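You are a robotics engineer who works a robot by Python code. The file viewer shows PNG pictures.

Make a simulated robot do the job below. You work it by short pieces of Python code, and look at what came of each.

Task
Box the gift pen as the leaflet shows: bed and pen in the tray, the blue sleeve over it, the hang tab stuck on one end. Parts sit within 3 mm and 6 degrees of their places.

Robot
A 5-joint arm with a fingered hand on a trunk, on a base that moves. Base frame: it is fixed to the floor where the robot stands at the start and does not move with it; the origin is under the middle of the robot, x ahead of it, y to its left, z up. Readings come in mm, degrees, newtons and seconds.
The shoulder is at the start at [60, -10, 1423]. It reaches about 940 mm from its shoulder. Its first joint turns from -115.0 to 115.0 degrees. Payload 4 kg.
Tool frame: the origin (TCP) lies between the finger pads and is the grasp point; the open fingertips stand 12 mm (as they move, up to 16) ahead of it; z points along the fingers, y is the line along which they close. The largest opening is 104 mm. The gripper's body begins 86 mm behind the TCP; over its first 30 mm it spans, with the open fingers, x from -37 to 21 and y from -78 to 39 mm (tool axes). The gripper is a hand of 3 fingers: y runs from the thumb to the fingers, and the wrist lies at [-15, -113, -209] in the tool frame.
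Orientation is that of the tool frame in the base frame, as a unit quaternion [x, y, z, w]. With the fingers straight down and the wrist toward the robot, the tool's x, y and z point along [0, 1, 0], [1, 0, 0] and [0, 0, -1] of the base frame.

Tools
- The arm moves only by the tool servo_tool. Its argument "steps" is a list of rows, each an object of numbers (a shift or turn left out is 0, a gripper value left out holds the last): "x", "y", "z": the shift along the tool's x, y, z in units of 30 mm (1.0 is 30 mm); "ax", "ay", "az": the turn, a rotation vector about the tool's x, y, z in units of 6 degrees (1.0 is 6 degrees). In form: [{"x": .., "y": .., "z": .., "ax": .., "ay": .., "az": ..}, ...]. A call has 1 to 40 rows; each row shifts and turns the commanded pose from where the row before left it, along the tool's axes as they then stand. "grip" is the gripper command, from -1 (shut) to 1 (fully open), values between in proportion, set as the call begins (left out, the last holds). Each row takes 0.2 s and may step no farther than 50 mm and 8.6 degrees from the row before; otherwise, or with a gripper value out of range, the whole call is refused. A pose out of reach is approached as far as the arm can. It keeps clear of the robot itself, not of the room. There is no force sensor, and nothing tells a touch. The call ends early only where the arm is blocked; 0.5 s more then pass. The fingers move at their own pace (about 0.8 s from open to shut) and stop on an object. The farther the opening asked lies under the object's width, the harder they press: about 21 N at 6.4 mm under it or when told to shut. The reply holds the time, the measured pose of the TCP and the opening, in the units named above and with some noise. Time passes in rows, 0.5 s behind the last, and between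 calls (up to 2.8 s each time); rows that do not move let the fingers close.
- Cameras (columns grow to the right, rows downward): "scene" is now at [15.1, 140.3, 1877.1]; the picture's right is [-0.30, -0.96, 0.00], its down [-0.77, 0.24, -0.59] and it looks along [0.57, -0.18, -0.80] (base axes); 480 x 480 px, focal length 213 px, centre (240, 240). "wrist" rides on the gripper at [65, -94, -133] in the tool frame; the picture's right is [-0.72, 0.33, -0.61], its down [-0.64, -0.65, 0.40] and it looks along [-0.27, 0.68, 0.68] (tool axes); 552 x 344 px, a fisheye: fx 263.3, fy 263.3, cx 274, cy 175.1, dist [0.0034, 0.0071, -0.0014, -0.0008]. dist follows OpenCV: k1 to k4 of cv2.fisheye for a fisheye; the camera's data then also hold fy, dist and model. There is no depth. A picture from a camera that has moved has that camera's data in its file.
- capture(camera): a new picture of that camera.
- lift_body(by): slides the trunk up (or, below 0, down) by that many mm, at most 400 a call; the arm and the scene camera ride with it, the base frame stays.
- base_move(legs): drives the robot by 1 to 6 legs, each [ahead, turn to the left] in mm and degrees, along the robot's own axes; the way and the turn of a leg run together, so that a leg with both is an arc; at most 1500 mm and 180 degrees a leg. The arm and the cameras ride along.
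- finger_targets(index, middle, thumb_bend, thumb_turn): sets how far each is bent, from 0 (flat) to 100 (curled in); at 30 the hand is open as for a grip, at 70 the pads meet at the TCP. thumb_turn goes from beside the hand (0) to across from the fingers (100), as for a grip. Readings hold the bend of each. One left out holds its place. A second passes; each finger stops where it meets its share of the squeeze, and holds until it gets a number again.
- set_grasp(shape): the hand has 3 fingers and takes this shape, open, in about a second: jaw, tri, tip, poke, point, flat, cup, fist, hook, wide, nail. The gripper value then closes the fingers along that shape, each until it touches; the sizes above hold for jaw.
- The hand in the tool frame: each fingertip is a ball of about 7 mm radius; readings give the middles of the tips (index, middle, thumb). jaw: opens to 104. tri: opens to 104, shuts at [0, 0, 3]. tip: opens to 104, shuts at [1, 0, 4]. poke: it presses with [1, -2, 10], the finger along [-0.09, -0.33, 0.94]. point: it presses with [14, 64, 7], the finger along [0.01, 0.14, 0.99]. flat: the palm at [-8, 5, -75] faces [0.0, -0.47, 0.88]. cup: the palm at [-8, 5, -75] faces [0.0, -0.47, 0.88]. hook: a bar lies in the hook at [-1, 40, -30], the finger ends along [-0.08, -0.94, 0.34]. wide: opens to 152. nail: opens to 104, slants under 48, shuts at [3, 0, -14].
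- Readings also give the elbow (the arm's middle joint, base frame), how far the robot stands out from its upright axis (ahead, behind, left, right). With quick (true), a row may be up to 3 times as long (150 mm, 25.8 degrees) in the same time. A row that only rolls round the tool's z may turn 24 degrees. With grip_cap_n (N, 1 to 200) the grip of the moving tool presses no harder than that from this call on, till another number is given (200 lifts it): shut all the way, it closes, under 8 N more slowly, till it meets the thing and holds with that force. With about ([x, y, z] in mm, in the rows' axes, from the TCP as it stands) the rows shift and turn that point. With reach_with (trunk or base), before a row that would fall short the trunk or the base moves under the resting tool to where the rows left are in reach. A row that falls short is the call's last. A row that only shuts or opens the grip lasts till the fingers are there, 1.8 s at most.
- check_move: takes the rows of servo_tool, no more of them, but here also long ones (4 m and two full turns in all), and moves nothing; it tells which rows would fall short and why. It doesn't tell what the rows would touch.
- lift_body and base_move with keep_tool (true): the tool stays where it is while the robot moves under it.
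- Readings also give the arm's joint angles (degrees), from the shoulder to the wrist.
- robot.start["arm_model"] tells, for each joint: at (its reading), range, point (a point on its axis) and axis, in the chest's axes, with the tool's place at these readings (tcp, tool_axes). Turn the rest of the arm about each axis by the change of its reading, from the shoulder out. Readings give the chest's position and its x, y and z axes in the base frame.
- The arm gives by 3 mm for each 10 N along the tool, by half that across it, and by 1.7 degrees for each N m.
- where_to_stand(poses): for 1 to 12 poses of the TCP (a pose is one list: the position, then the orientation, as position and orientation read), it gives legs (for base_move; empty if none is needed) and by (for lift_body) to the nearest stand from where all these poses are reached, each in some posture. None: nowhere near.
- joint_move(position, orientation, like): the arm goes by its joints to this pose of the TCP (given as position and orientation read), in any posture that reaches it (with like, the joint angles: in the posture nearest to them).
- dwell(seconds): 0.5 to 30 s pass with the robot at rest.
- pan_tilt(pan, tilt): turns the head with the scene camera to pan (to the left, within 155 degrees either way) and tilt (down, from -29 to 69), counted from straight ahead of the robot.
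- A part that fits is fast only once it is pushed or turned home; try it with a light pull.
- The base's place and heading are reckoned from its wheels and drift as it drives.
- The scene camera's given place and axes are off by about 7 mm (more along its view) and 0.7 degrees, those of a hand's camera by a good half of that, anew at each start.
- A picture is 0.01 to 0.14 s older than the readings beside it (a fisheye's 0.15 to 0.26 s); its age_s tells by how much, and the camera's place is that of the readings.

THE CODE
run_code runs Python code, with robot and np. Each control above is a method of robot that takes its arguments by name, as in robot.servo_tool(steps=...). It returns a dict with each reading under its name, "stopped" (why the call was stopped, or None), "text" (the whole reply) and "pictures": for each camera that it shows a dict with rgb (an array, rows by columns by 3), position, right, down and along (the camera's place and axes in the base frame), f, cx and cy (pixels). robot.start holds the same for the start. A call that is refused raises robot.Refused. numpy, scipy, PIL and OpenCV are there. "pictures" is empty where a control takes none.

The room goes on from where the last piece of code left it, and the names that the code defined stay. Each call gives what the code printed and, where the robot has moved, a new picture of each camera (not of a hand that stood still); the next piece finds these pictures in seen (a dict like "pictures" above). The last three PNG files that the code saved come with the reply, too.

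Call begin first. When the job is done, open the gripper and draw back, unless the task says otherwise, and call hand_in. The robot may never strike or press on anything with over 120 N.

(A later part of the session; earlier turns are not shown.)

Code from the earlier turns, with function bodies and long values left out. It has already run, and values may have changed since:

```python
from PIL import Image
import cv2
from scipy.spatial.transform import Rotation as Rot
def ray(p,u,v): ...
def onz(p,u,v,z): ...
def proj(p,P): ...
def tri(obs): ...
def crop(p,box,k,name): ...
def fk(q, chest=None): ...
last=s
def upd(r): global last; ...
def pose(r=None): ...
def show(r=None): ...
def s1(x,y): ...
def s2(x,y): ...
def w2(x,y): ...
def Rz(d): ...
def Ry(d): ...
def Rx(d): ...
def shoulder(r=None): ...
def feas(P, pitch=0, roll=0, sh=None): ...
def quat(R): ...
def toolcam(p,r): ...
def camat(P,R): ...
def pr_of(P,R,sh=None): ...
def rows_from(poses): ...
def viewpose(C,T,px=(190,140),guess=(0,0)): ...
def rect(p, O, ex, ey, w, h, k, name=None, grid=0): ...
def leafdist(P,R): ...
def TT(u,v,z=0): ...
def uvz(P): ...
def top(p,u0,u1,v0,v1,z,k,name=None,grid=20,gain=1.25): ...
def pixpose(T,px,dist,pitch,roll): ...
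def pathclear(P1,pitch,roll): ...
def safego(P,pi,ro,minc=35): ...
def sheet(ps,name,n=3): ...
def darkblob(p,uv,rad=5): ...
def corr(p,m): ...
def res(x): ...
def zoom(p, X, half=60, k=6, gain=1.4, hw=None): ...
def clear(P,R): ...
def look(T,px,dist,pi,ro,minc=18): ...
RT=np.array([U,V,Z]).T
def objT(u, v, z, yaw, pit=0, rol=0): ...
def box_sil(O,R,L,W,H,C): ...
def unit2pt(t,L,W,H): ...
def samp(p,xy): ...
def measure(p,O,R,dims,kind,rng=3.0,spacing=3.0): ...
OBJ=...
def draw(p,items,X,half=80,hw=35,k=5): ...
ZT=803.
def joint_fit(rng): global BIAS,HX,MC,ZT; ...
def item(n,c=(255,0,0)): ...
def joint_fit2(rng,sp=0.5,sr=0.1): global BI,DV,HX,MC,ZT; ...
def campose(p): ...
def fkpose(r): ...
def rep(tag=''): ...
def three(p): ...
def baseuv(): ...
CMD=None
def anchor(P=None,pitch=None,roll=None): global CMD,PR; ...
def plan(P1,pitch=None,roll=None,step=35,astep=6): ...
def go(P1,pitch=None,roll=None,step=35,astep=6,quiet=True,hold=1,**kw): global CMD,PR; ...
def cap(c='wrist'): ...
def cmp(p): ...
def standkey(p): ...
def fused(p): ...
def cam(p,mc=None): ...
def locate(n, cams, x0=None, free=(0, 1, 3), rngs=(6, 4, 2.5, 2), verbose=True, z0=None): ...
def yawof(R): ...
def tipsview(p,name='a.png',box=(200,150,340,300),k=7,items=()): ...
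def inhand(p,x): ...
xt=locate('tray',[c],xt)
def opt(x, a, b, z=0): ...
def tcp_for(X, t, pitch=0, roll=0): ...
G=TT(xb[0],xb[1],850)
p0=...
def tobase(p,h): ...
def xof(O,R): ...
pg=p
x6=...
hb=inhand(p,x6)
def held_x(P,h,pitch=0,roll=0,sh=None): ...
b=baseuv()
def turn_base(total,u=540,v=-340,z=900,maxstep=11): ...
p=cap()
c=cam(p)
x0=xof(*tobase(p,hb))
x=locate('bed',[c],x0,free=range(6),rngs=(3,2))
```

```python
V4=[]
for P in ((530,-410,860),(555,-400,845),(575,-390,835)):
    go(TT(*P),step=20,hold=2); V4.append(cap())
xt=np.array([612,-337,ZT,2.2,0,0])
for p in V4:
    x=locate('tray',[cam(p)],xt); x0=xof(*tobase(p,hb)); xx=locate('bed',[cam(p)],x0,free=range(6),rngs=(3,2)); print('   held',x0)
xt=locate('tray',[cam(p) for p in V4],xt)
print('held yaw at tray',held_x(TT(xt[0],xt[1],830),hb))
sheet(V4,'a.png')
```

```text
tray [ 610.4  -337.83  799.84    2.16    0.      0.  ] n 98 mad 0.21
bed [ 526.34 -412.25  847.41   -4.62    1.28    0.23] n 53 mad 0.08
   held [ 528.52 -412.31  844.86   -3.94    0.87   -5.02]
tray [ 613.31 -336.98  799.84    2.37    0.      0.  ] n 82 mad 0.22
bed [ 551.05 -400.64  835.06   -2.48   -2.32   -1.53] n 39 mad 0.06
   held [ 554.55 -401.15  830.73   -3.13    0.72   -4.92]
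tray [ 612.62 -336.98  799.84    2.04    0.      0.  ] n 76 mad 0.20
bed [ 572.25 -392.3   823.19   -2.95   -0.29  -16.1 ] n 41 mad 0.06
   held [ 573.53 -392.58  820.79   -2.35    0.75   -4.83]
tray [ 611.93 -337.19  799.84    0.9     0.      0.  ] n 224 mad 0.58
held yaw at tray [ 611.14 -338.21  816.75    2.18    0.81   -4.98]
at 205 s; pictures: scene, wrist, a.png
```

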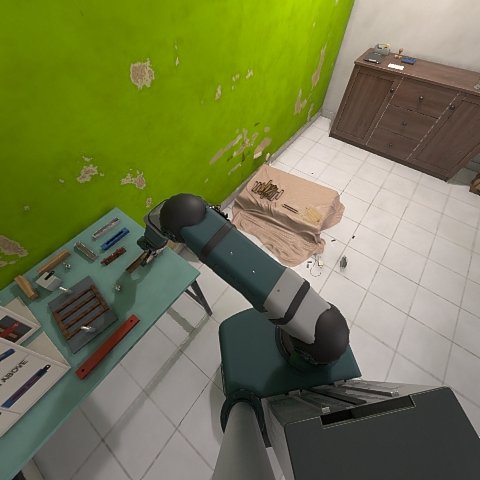

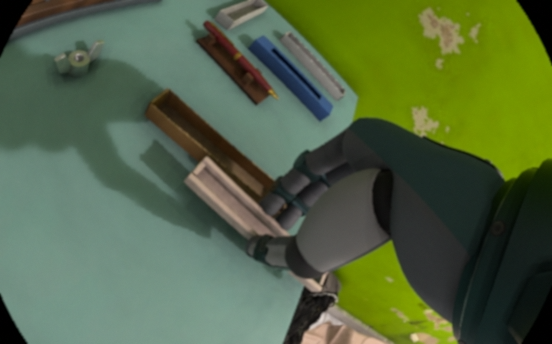

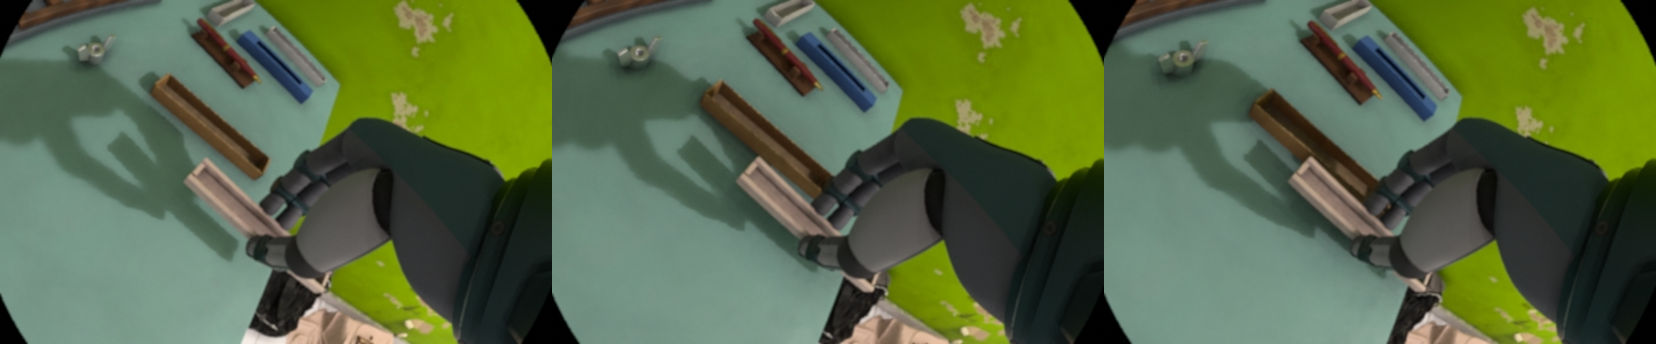

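```python
xt=np.array([612.3,-337.2,ZT,2.2,0,0])
hb=(np.array([-0.9,-0.8,13.3]),None)
Pg,Rg=fused(pg); hb=inhand(pg,[430.6,-309.8,799.9,2.8,0.3,-4.8]); print(hb[0])
eE=hb[0]+hb[1]@[0,10.3,0]
def rel(p,xtgt,h):
    # pose of the held thing in the target's frame: a (left), b (away), z, yaw, pitch, roll
    O,R=tobase(p,h); Ot,Rt=objT(*xtgt); d=Rt.T@(O-Ot)
    return np.r_[d[0],-d[1],d[2],Rot.from_matrix(Rt.T@R).as_euler('ZYX',degrees=True)]
def relpt(p,xtgt,t):
    P,R=fused(p); Ot,Rt=objT(*xtgt); d=Rt.T@(P+R@t-Ot); return np.array([d[0],-d[1],d[2]])
go(TT(575,-390,850),step=15)
go(tcp_for(opt(xt,0,-7,36),eE,-7,0),-7,0,step=20)
go(tcp_for(opt(xt,0,-7,21),eE,-7,0),step=5,hold=2)
p=cap(); x=locate('tray',[cam(p)],xt,rngs=(4,2.5,2)); print(rel(p,x,hb),relpt(p,x,eE))
def view2(p,xs,box=(130,110,380,320),k=4,name='a.png'):
    a=tipsview(p,None,box,k,items=xs); b=np.clip(np.array(Image.fromarray(p['rgb']).crop(box).resize((a.shape[1],a.shape[0]),Image.BICUBIC))*1.6,0,255).astype(np.uint8)
    Image.fromarray(np.hstack([a,b])).save(name)
view2(p,[(*objT(*x),OBJ['tray']['d'],(0,0,255)),(*tobase(p,hb),OBJ['bed']['d'],(255,0,0))],box=(160,130,350,320))
```

```text
[-0.83 -0.56 13.42]
tray [ 612.43 -336.42  799.84    2.45    0.      0.  ] n 96 mad 0.22
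[ -0.97   2.39  22.21  -0.07   0.17 -12.  ] [-0.97 -7.68 20.07]
at 209 s; pictures: scene, wrist, a.png
```

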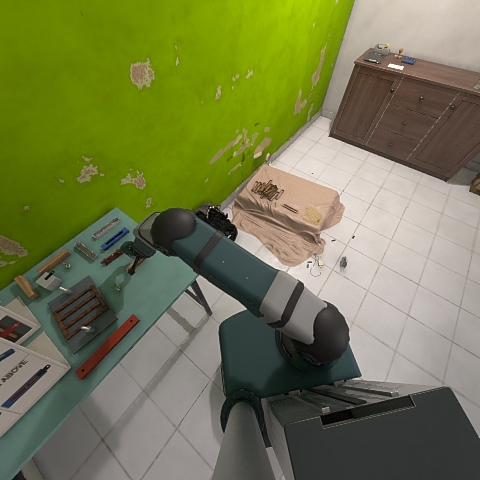

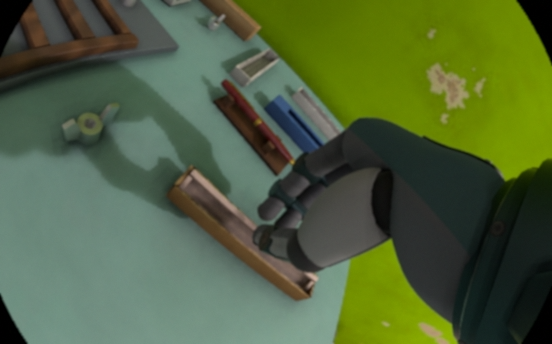

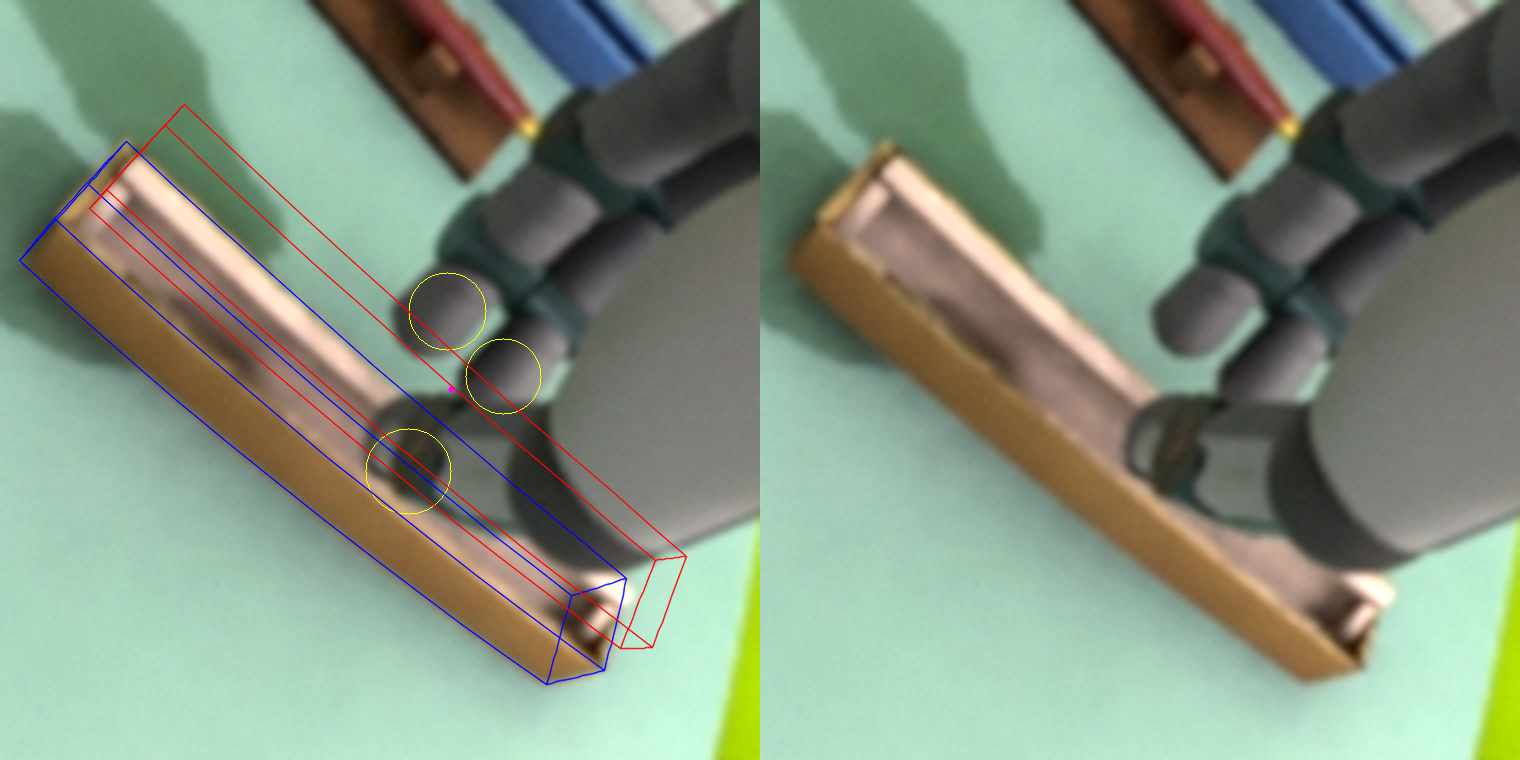

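```python
print(last['finger_gap'],last['fingertips'])
go(CMD[0]+[0,0,30],step=10)
V5=[]
for P,pi,ro in [((590,-420,865),0,0),((600,-410,885),25,0),((630,-410,880),10,-35),((540,-400,870),-15,0)]:
    go(TT(*P),pi,ro,hold=2); V5.append(cap())
X=opt(xt,0,0,10)
Image.fromarray(np.vstack([zoom(cam(p),X,80,7,hw=24) for p in V5])).save('a.png')
```

```text
14.0 [[5.4, 14.7, 2.8], [-10.9, 12.6, 4.1], [0.0, -16.4, 2.4]]
at 217 s; pictures: scene, wrist, a.png
```

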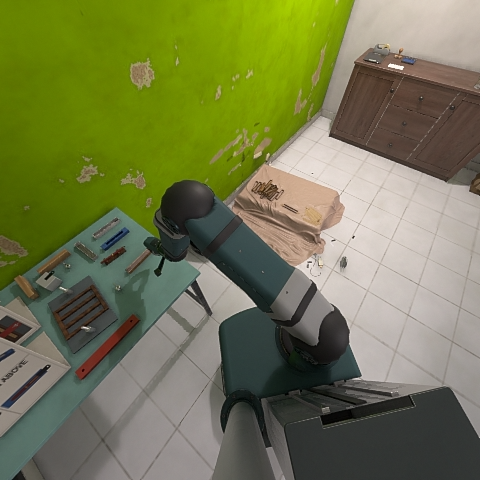

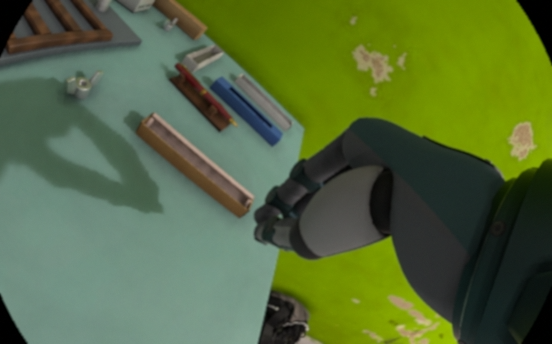

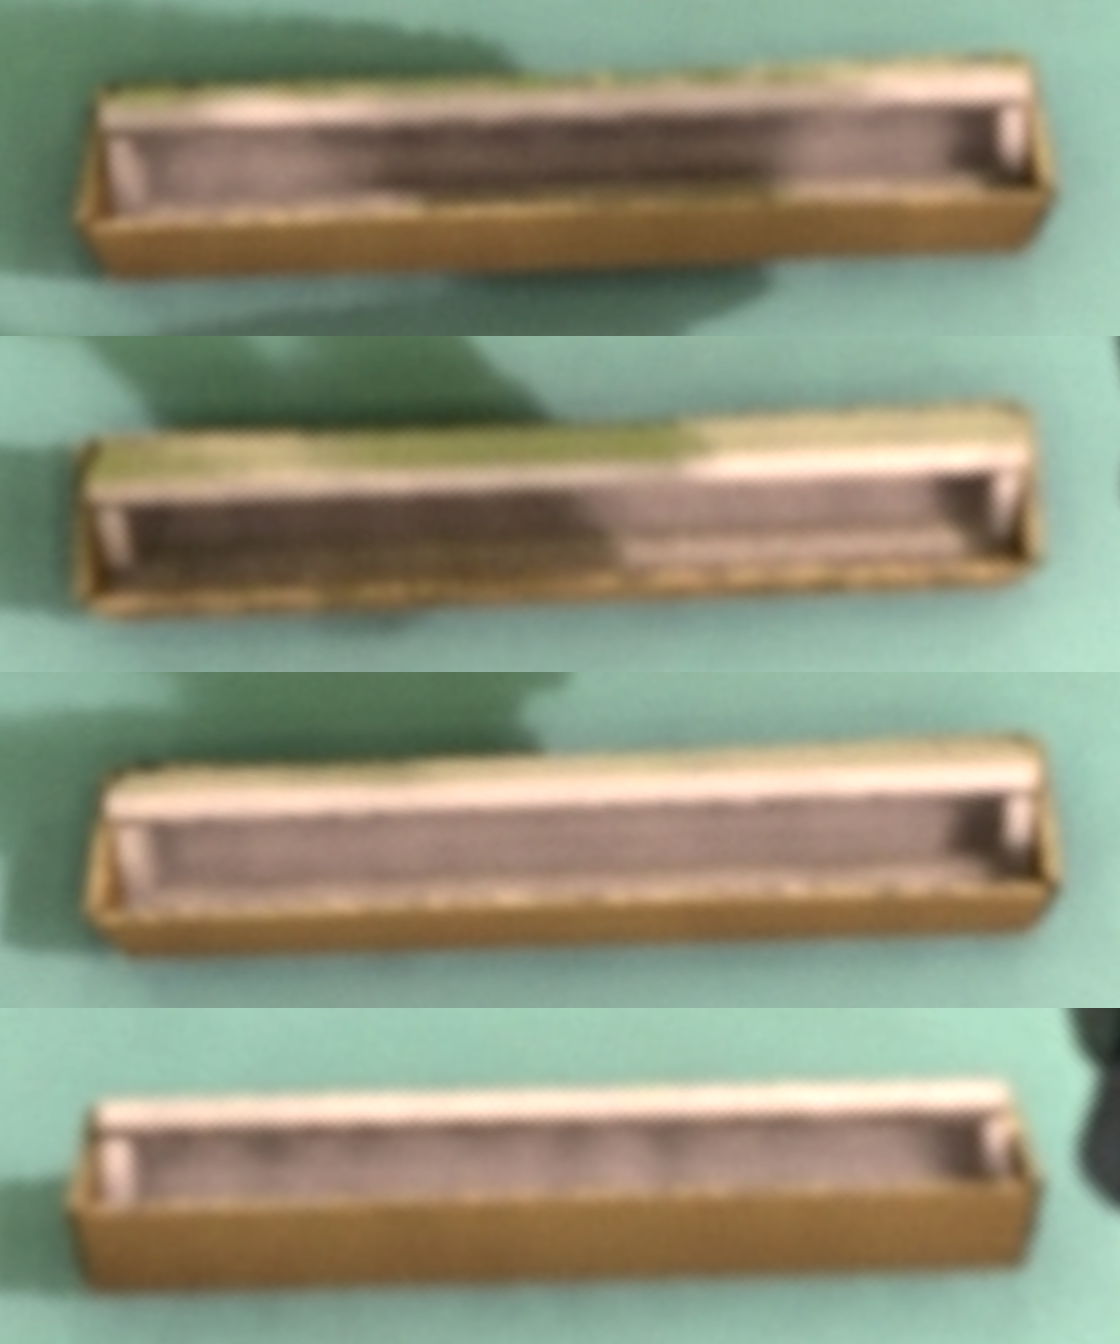

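```python
C5=[cam(p) for p in V5]
for c in C5: locate('tray',[c],xt)
xt=locate('tray',C5[:3],xt)
def xsec(c,x,a,bs,z,half=8):
    pts=np.array([[opt(x,aa,b,z) for b in bs] for aa in np.linspace(a-half,a+half,17)])
    return samp(c,proj(c,pts)).mean(0)
import matplotlib; matplotlib.use('Agg'); import matplotlib.pyplot as plt
fig,axs=plt.subplots(2,2,figsize=(13,11))
for ax,c in zip(axs.ravel(),C5):
    x=locate('tray',[c],xt,verbose=False)
    bs=np.arange(-16,16,.1); zs=np.arange(0,26,.1); O,R=objT(*x)
    B,Zz=np.meshgrid(bs,zs); im=np.mean([samp(c,proj(c,O+np.stack([0*B+a,-B,Zz],-1)@R.T)) for a in np.linspace(-48,-36,9)],0)
    ax.imshow(np.clip(im*1.4/255,0,1),extent=(-16,16,0,26),origin='lower'); ax.plot([-11.5,-11.5,11.5,11.5],[16,0,0,16],'b'); ax.grid(alpha=.3)
plt.tight_layout(); plt.savefig('a.png'); plt.close()
go(TT(560,-380,890),-15,0)
upd(robot.set_grasp(shape='poke')); print(last['text'])
```

```text
tray [ 613.01 -337.78  799.84    2.44    0.      0.  ] n 103 mad 0.39
tray [ 611.05 -336.97  799.84    2.39    0.      0.  ] n 93 mad 0.21
tray [ 611.42 -338.22  799.84    2.2     0.      0.  ] n 115 mad 0.23
tray [ 612.85 -337.27  799.84    2.25    0.      0.  ] n 95 mad 0.10
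tray [ 611.51 -337.84  799.84    2.12    0.      0.  ] n 312 mad 0.51
Traceback (most recent call last):
  File "code44", line 8, in <module>
    import matplotlib; matplotlib.use('Agg'); import matplotlib.pyplot as plt
    ^^^^^^^^^^^^^^^^^
ModuleNotFoundError: No module named 'matplotlib'
at 217 s; pictures: none, as the robot has not moved
```

```python
def section(c,x,a0,a1,k=14,brng=(-18,18),zrng=(0,28),gain=1.4):
    bs=np.arange(brng[0],brng[1],1/k); zs=np.arange(zrng[1],zrng[0],-1/k); O,R=objT(*x)
    B,Zz=np.meshgrid(bs,zs); im=np.mean([samp(c,proj(c,O+np.stack([0*B+a,-B,Zz],-1)@R.T)) for a in np.linspace(a0,a1,9)],0)
    im=np.ascontiguousarray(np.clip(im*gain,0,255).astype(np.uint8))
    section.px=lambda b,z:(int((b-brng[0])*k),int((zrng[1]-z)*k))
    for b in range(-15,16,5):
        for z in range(0,29,5): cv2.circle(im,section.px(b,z),2,(255,255,0),-1)
    cv2.polylines(im,[np.array([section.px(*q) for q in [(-11.5,16),(-11.5,0),(11.5,0),(11.5,16)]])],False,(0,0,255),1)
    return im
ims=[]
for c in C5:
    x=locate('tray',[c],xt,verbose=False); im=section(c,x,40,52)
    th_=np.radians(42); e1=np.array([np.cos(th_),np.sin(th_)]); e2=np.array([-np.sin(th_),np.cos(th_)]); o_=np.array([-10.6+9*np.sin(th_),1])
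    cv2.polylines(im,[np.array([section.px(*(o_+i*e1+j*e2)) for i,j in [(0,0),(20.5,0),(20.5,9),(17,9),(17,2),(3.5,2),(3.5,9),(0,9)]])],True,(255,0,0),1)
    ims.append(im)
Image.fromarray(np.vstack([np.hstack(ims[:2]),np.hstack(ims[2:])])).save('a.png')
go(TT(560,-380,890),-15,0)
upd(robot.set_grasp(shape='poke')); print(last['text'])
```

```text
t: 219.6
position: [674.1, -47.5, 888.5]
orientation: [0.48, 0.868, 0.115, 0.063]
finger_gap: 0.1
shape: poke
bend: [70.0, 90.0, 100.0, 93.0]
fingertips: [[1.6, 3.0, 3.7], [-9.0, -3.6, -42.3], [11.4, 0.9, -39.9]]
joint angles: [-45.5, 54.4, 0.0, 101.8, 0.0, -28.2, 0.1]
elbow: [389.6, -239.5, 1371.6]
trunk travel left (down, up): [-716.0, 274.0]
robot x, y, heading: [82.3, -385.3, -13.4]
stands out: [539.0, 286.0, 492.0, 326.0]
chest position: [82.6, -385.3, 1202.8]
chest axes: [[0.9727, -0.232, 0.0], [0.232, 0.9727, -0.0002], [0.0001, 0.0002, 1.0]]
head pan, tilt: [-9.9, 58.0]
at 220 s; pictures: scene, wrist, a.png
```

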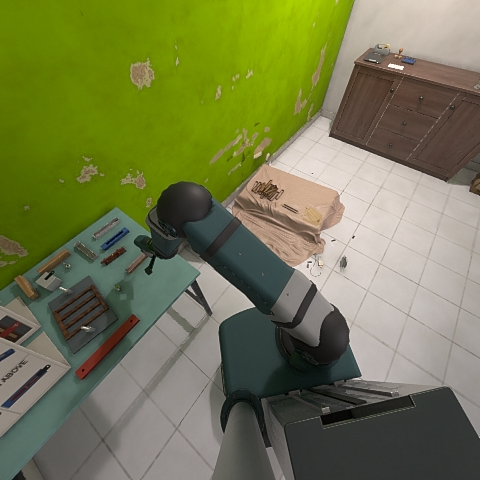

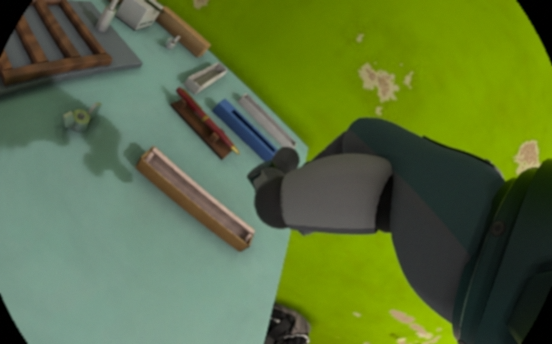

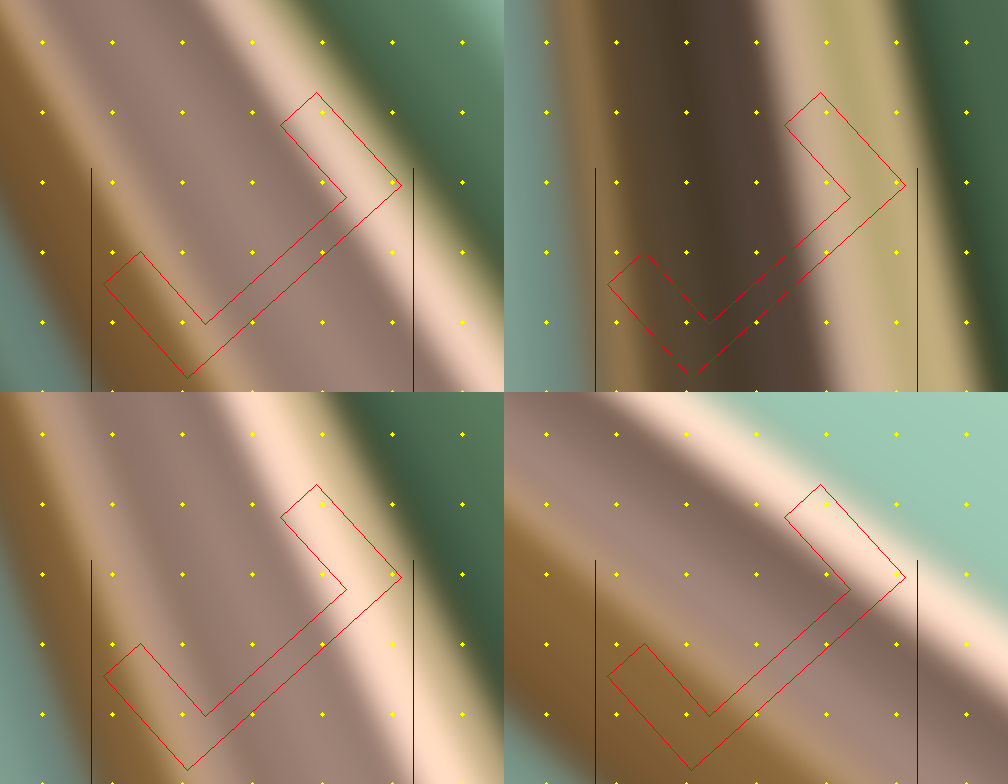

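```python
upd(robot.dwell(seconds=1)); print(last['fingertips'])
tipi=np.array(last['fingertips'][0])
go(tcp_for(opt(xt,0,3.5,50),tipi,-12,0),-12,0,step=20); go(tcp_for(opt(xt,0,3.5,34),tipi,-12,0),step=6,hold=2)
p=cap(); x=locate('tray',[cam(p)],xt,rngs=(4,2.5,2)); e=relpt(p,x,tipi); print(e,last['fingertips'])
tipsview(p,box=(130,110,380,320),k=4,items=[(*objT(*x),OBJ['tray']['d'],(0,0,255))]);
```

```text
[[2.5, 0.0, 2.9], [-9.4, -4.6, -46.9], [6.5, -3.4, -40.9]]
tray [ 612.11 -336.36  799.84    2.53    0.      0.  ] n 94 mad 0.32
[-1.2   1.67 33.25] [[2.5, 0.0, 2.9], [-9.4, -4.6, -46.9], [6.5, -3.4, -40.9]]
at 223 s; pictures: scene, wrist, a.png
```

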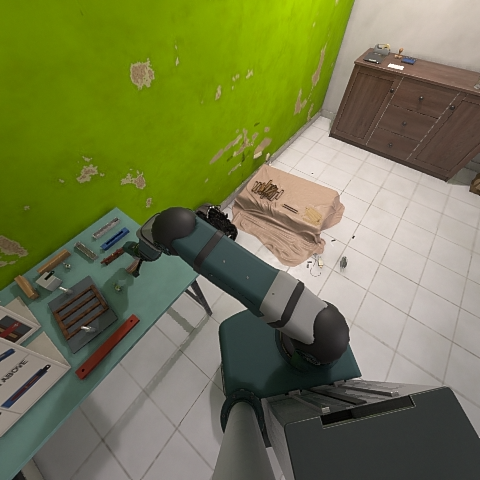

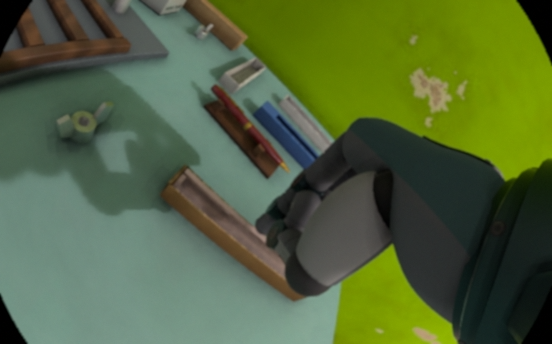

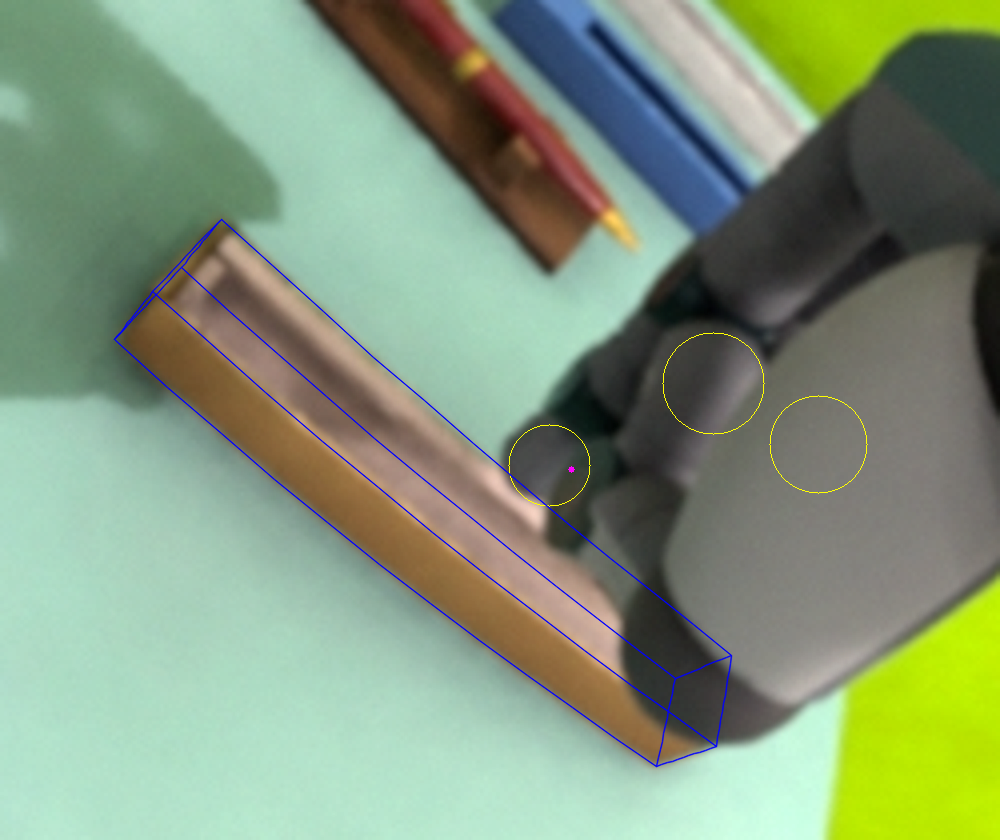

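```python
base_=CMD[0]-objT(*xt)[1][:,1]*1.5
PS=[]
for dz in (3,5,7,9,11,13,15,17,19):
    go(base_-[0,0,dz],step=2,hold=1); p=cap(); PS.append(p)
    x=locate('tray',[cam(p)],xt,rngs=(4,2.5,2),verbose=False); e=relpt(p,x,tipi); lag=fused(p)[0][2]-CMD[0][2]
    print(dz,e,'lag %.1f'%lag,x[[0,1,3]],last['fingertips'][0])
    if lag>4: break
def strip(ps,box,k,name,n=3,gain=1.6):
    ims=[np.clip(np.array(Image.fromarray(p['rgb']).crop(box).resize(((box[2]-box[0])*k,(box[3]-box[1])*k),Image.BICUBIC))*gain,0,255).astype(np.uint8) for p in ps]
    while len(ims)%n: ims.append(ims[0]*0)
    Image.fromarray(np.vstack([np.hstack(ims[i:i+n]) for i in range(0,len(ims),n)])).save(name)
strip(PS,(155,150,325,310),3,'a.png')
```

```text
3 [-0.6   4.4  30.39] lag -0.6 [ 612.34 -337.08    2.58] [2.5, 0.0, 2.9]
5 [-1.39  4.09 29.76] lag 0.8 [ 612.2  -337.21    2.47] [2.5, 0.0, 2.9]
7 [-1.44  4.69 26.88] lag -0.1 [ 611.23 -336.93    2.59] [2.5, 0.0, 2.9]
9 [-1.4   3.96 25.93] lag 0.9 [ 612.25 -337.06    2.4 ] [2.2, 0.0, 3.0]
11 [-1.22  3.1  26.5 ] lag 3.5 [ 612.91 -336.29    2.46] [2.1, -1.5, 3.8]
!! off by [ 0.23 -0.64  5.12]
13 [-1.16  3.35 25.92] lag 4.9 [ 612.57 -336.42    2.53] [2.5, 0.0, 2.8]
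at 227 s; pictures: scene, wrist, a.png
```

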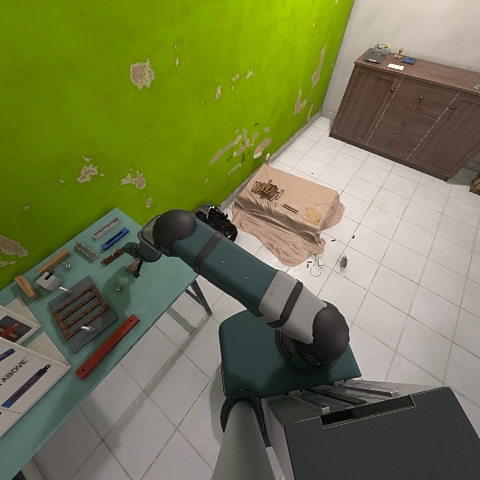

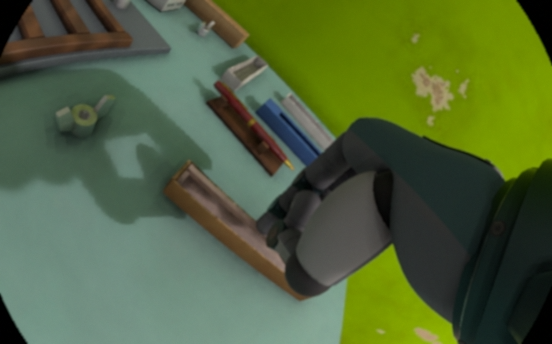

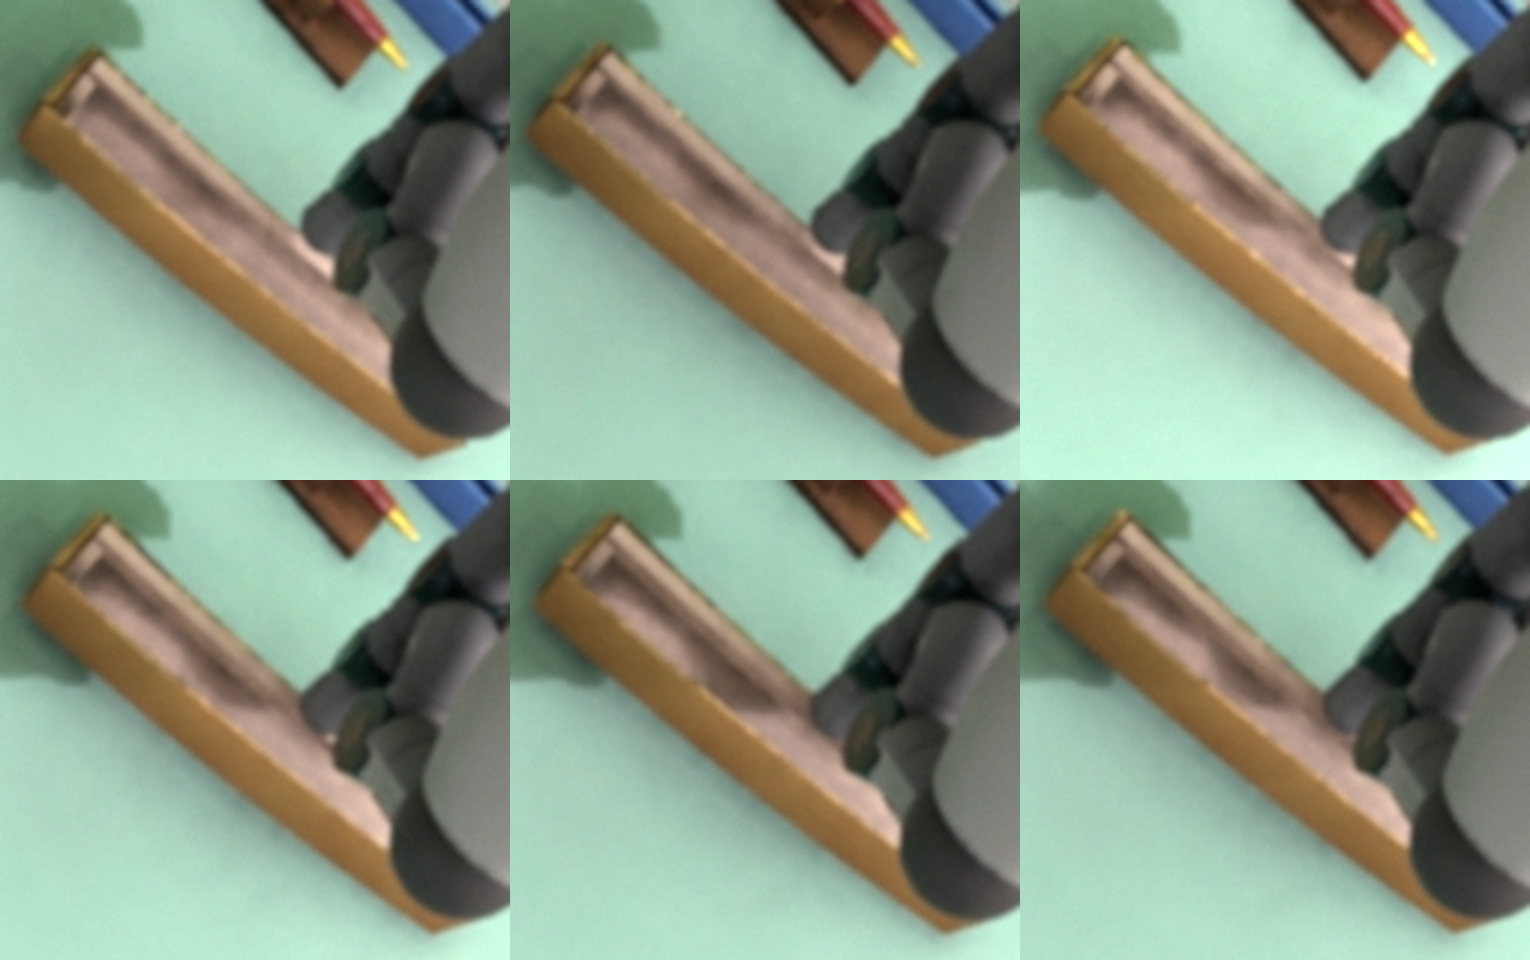

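```python
go(base_,step=4); go(base_+[0,0,35],step=12)
go(TT(540,-400,880),0,0,hold=2); p=cap(); xt=locate('tray',[cam(p)],xt)
upd(robot.set_grasp(shape='nail')); NS=[]
for g in (-0.1,-0.3,-0.5,-0.7,-0.9):
    upd(robot.servo_tool(steps=[{}],grip=g,grip_cap_n=20)); upd(robot.dwell(seconds=0.5)); print(g,last['finger_gap'],last['fingertips'],last['bend']); NS.append(cap())
ims=[tipsview(q,None,(190,140,350,300),3) for q in NS]; ims.append(ims[0]*0)
Image.fromarray(np.vstack([np.hstack(ims[:3]),np.hstack(ims[3:])])).save('a.png')
```

```text
tray [ 611.   -338.09  799.84    2.      0.      0.  ] n 93 mad 0.54
-0.1 44.6 [[1.2, 30.3, -14.6], [-9.4, -4.6, -46.9], [1.7, -30.9, -13.7]] [61.0, 93.0, 39.0, 100.0]
-0.3 35.3 [[1.6, 25.2, -13.9], [-8.9, -4.2, -47.5], [0.1, -26.0, -14.8]] [67.0, 93.0, 47.0, 100.0]
-0.5 25.7 [[2.4, 20.7, -14.0], [-9.0, -4.5, -46.7], [1.6, -21.4, -14.5]] [71.0, 93.0, 50.0, 100.0]
-0.7 14.9 [[2.7, 15.7, -12.5], [-9.0, -4.5, -46.7], [2.9, -16.3, -14.7]] [73.0, 93.0, 50.0, 100.0]
-0.9 5.6 [[3.2, 10.2, -13.6], [-9.0, -4.5, -46.7], [1.7, -9.5, -15.5]] [74.0, 93.0, 50.0, 100.0]
at 241 s; pictures: scene, wrist, a.png
```

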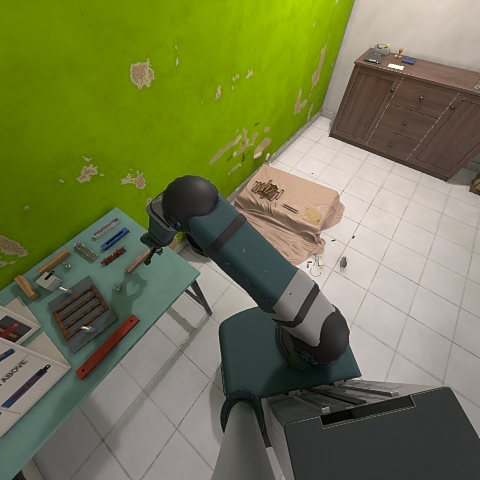

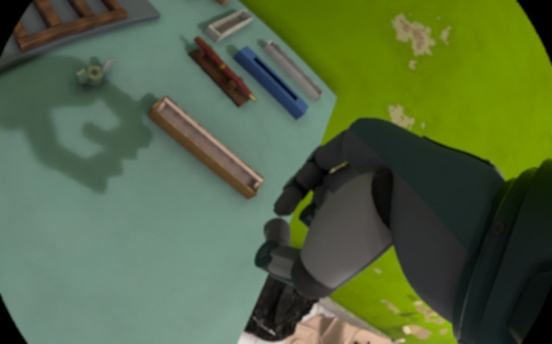

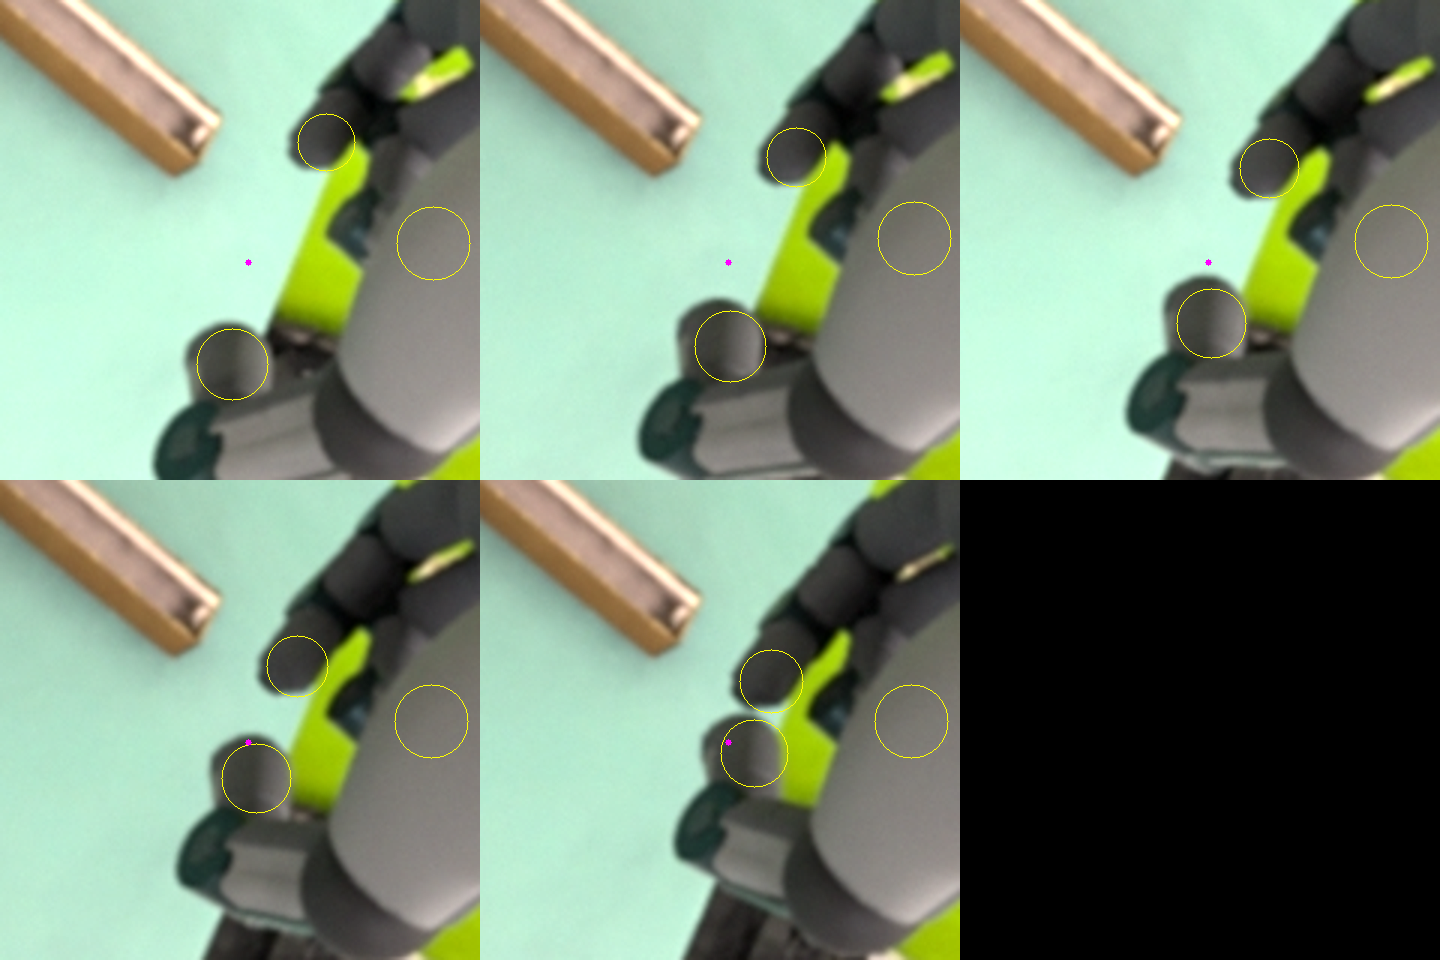

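```python
upd(robot.set_grasp(shape='jaw'))
mid=np.array([-1,0,3.5]); xt=np.array([612.2,-337,ZT,2.3,0,0])
go(TT(560,-380,880),-22,0,grip=-0.4,grip_cap_n=10)
go(tcp_for(opt(xt,0,-3.8,50),mid,-22,0),step=20,hold=2)
p=cap(); x=locate('tray',[cam(p)],xt); print(relpt(p,x,mid),last['finger_gap'],last['fingertips'])
go(tcp_for(opt(x,0,-3.8,28),mid,-22,0),step=6); go(tcp_for(opt(x,0,-3.8,18.7),mid,-22,0),step=3,hold=2)
p=cap(); xt=locate('tray',[cam(p)],x); print(relpt(p,xt,mid),[relpt(p,xt,np.array(t)) for t in last['fingertips']])
view2(p,[(*objT(*xt),OBJ['tray']['d'],(0,0,255))],box=(160,130,350,320))
```

```text
tray [ 613.18 -336.22  799.84    2.28    0.      0.  ] n 96 mad 0.17
[-0.24 -5.71 49.79] 33.3 [[6.6, 22.7, 4.7], [-11.2, 21.7, 2.0], [0.1, -24.3, 3.5]]
tray [ 612.   -336.98  799.84    2.15    0.      0.  ] n 90 mad 0.11
[ 0.68 -2.29 17.88] [array([ 9.53, 18.77, 25.15]), array([-8.35, 17.89, 27.29]), array([  0.45, -24.89,   8.9 ])]
at 247 s; pictures: scene, wrist, a.png
```

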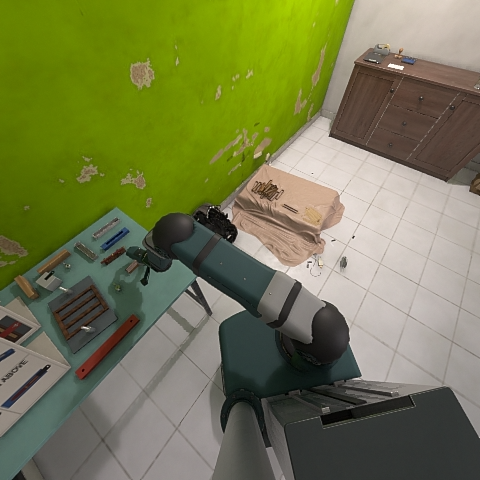

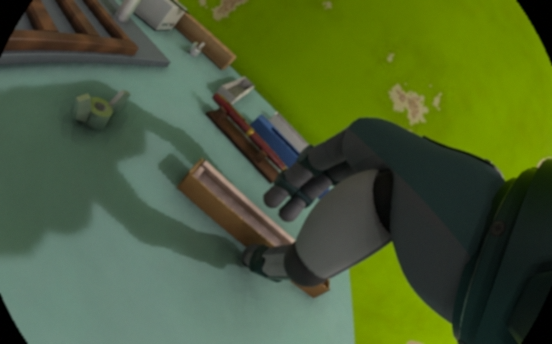

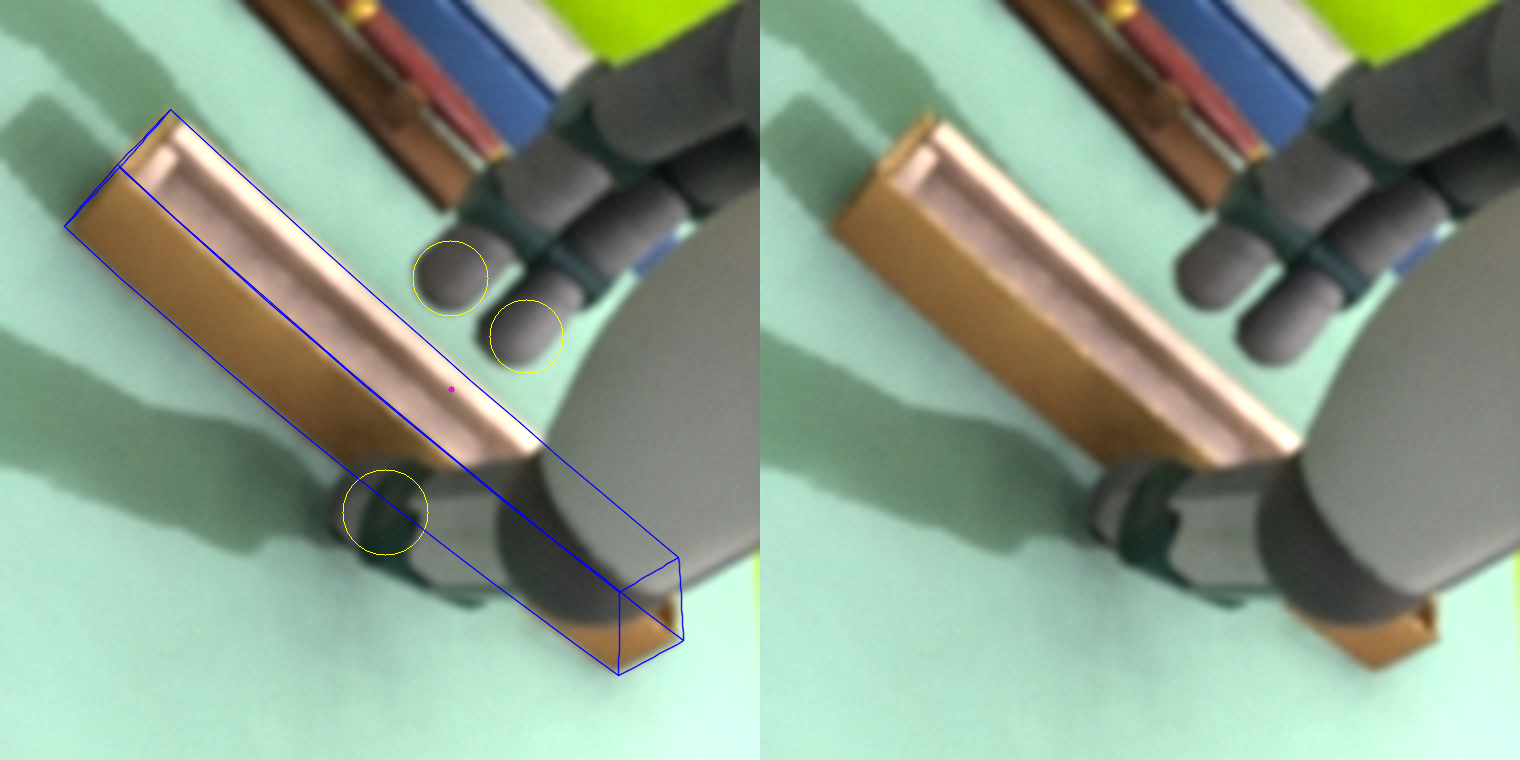

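```python
go(CMD[0]+objT(*xt)[1][:,1]*1.2+[0,0,0.6],step=2)
QS=[]
for g in (-0.6,-0.68):
    upd(robot.servo_tool(steps=[{}],grip=g,grip_cap_n=7)); upd(robot.dwell(seconds=0.8)); QS.append(cap()); print(g,last['finger_gap'],last['fingertips'])
strip(QS,(160,130,350,320),4,'a.png',2)
```

```text
-0.6 22.2 [[5.7, 17.0, 3.4], [-10.1, 18.5, 3.6], [-0.4, -18.7, 3.3]]
-0.68 16.0 [[5.7, 15.8, 3.9], [-11.3, 14.7, 4.2], [-0.3, -16.1, 2.7]]
at 252 s; pictures: scene, wrist, a.png
```

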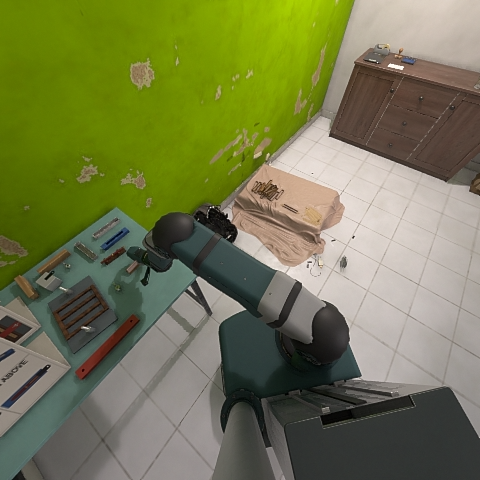

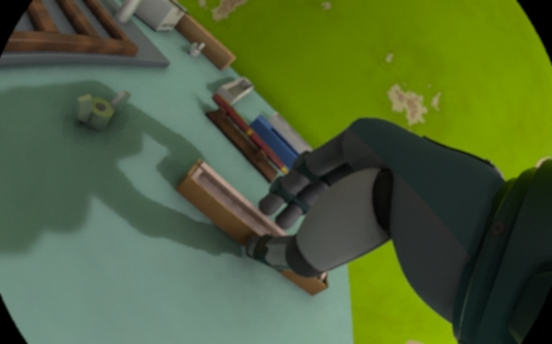

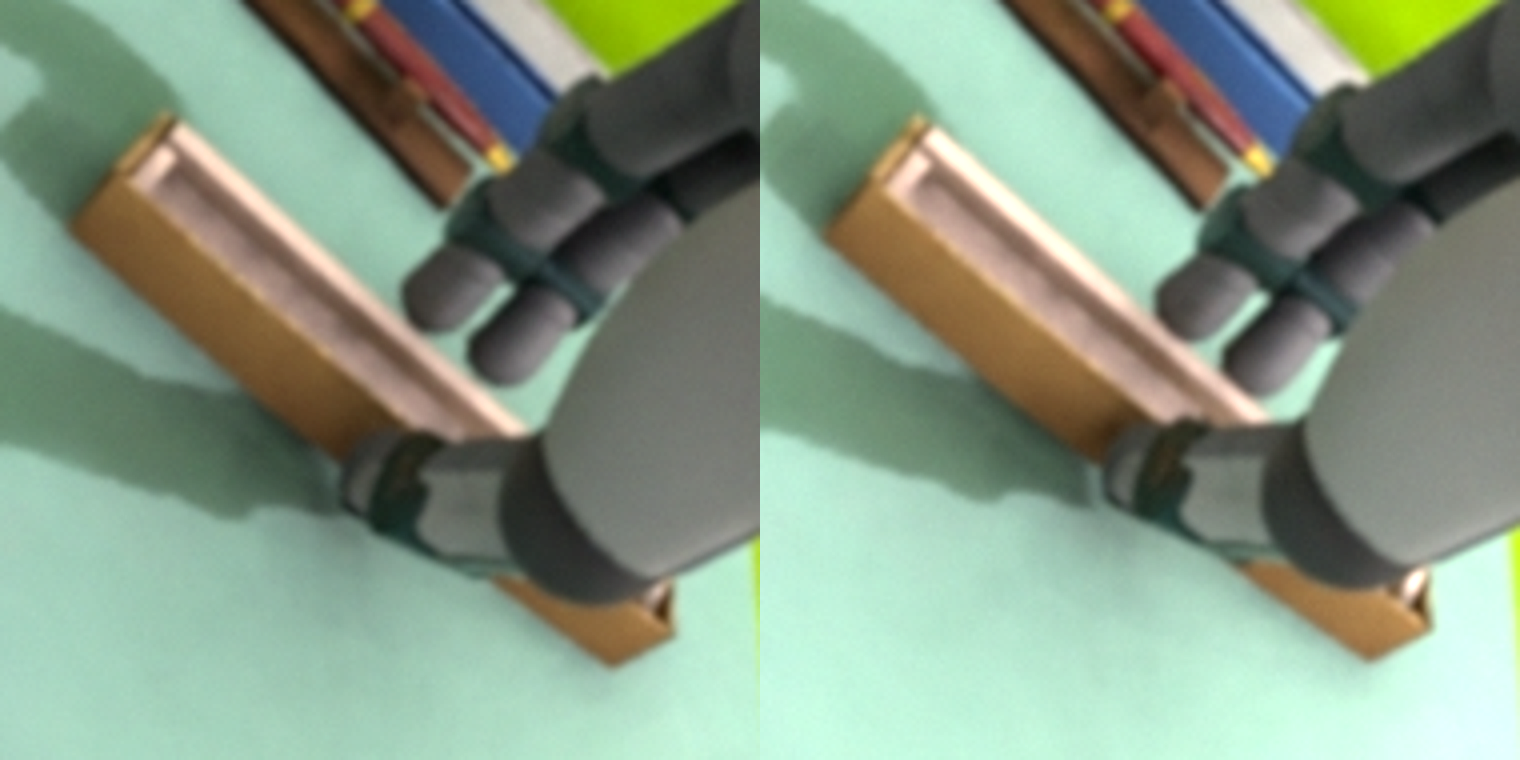

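```python
QS=[]
for g in (-0.75,-0.82):
    upd(robot.servo_tool(steps=[{}],grip=g,grip_cap_n=7)); upd(robot.dwell(seconds=0.8)); QS.append(cap()); print(g,last['finger_gap'],last['fingertips'])
strip(QS,(160,130,350,320),4,'a.png',2)
```

```text
-0.75 15.3 [[6.3, 15.1, 4.1], [-11.3, 14.7, 4.2], [0.4, -15.1, 4.3]]
-0.82 15.4 [[6.6, 13.8, 4.6], [-10.6, 13.9, 4.0], [0.4, -15.1, 4.3]]
at 259 s; pictures: scene, wrist, a.png
```

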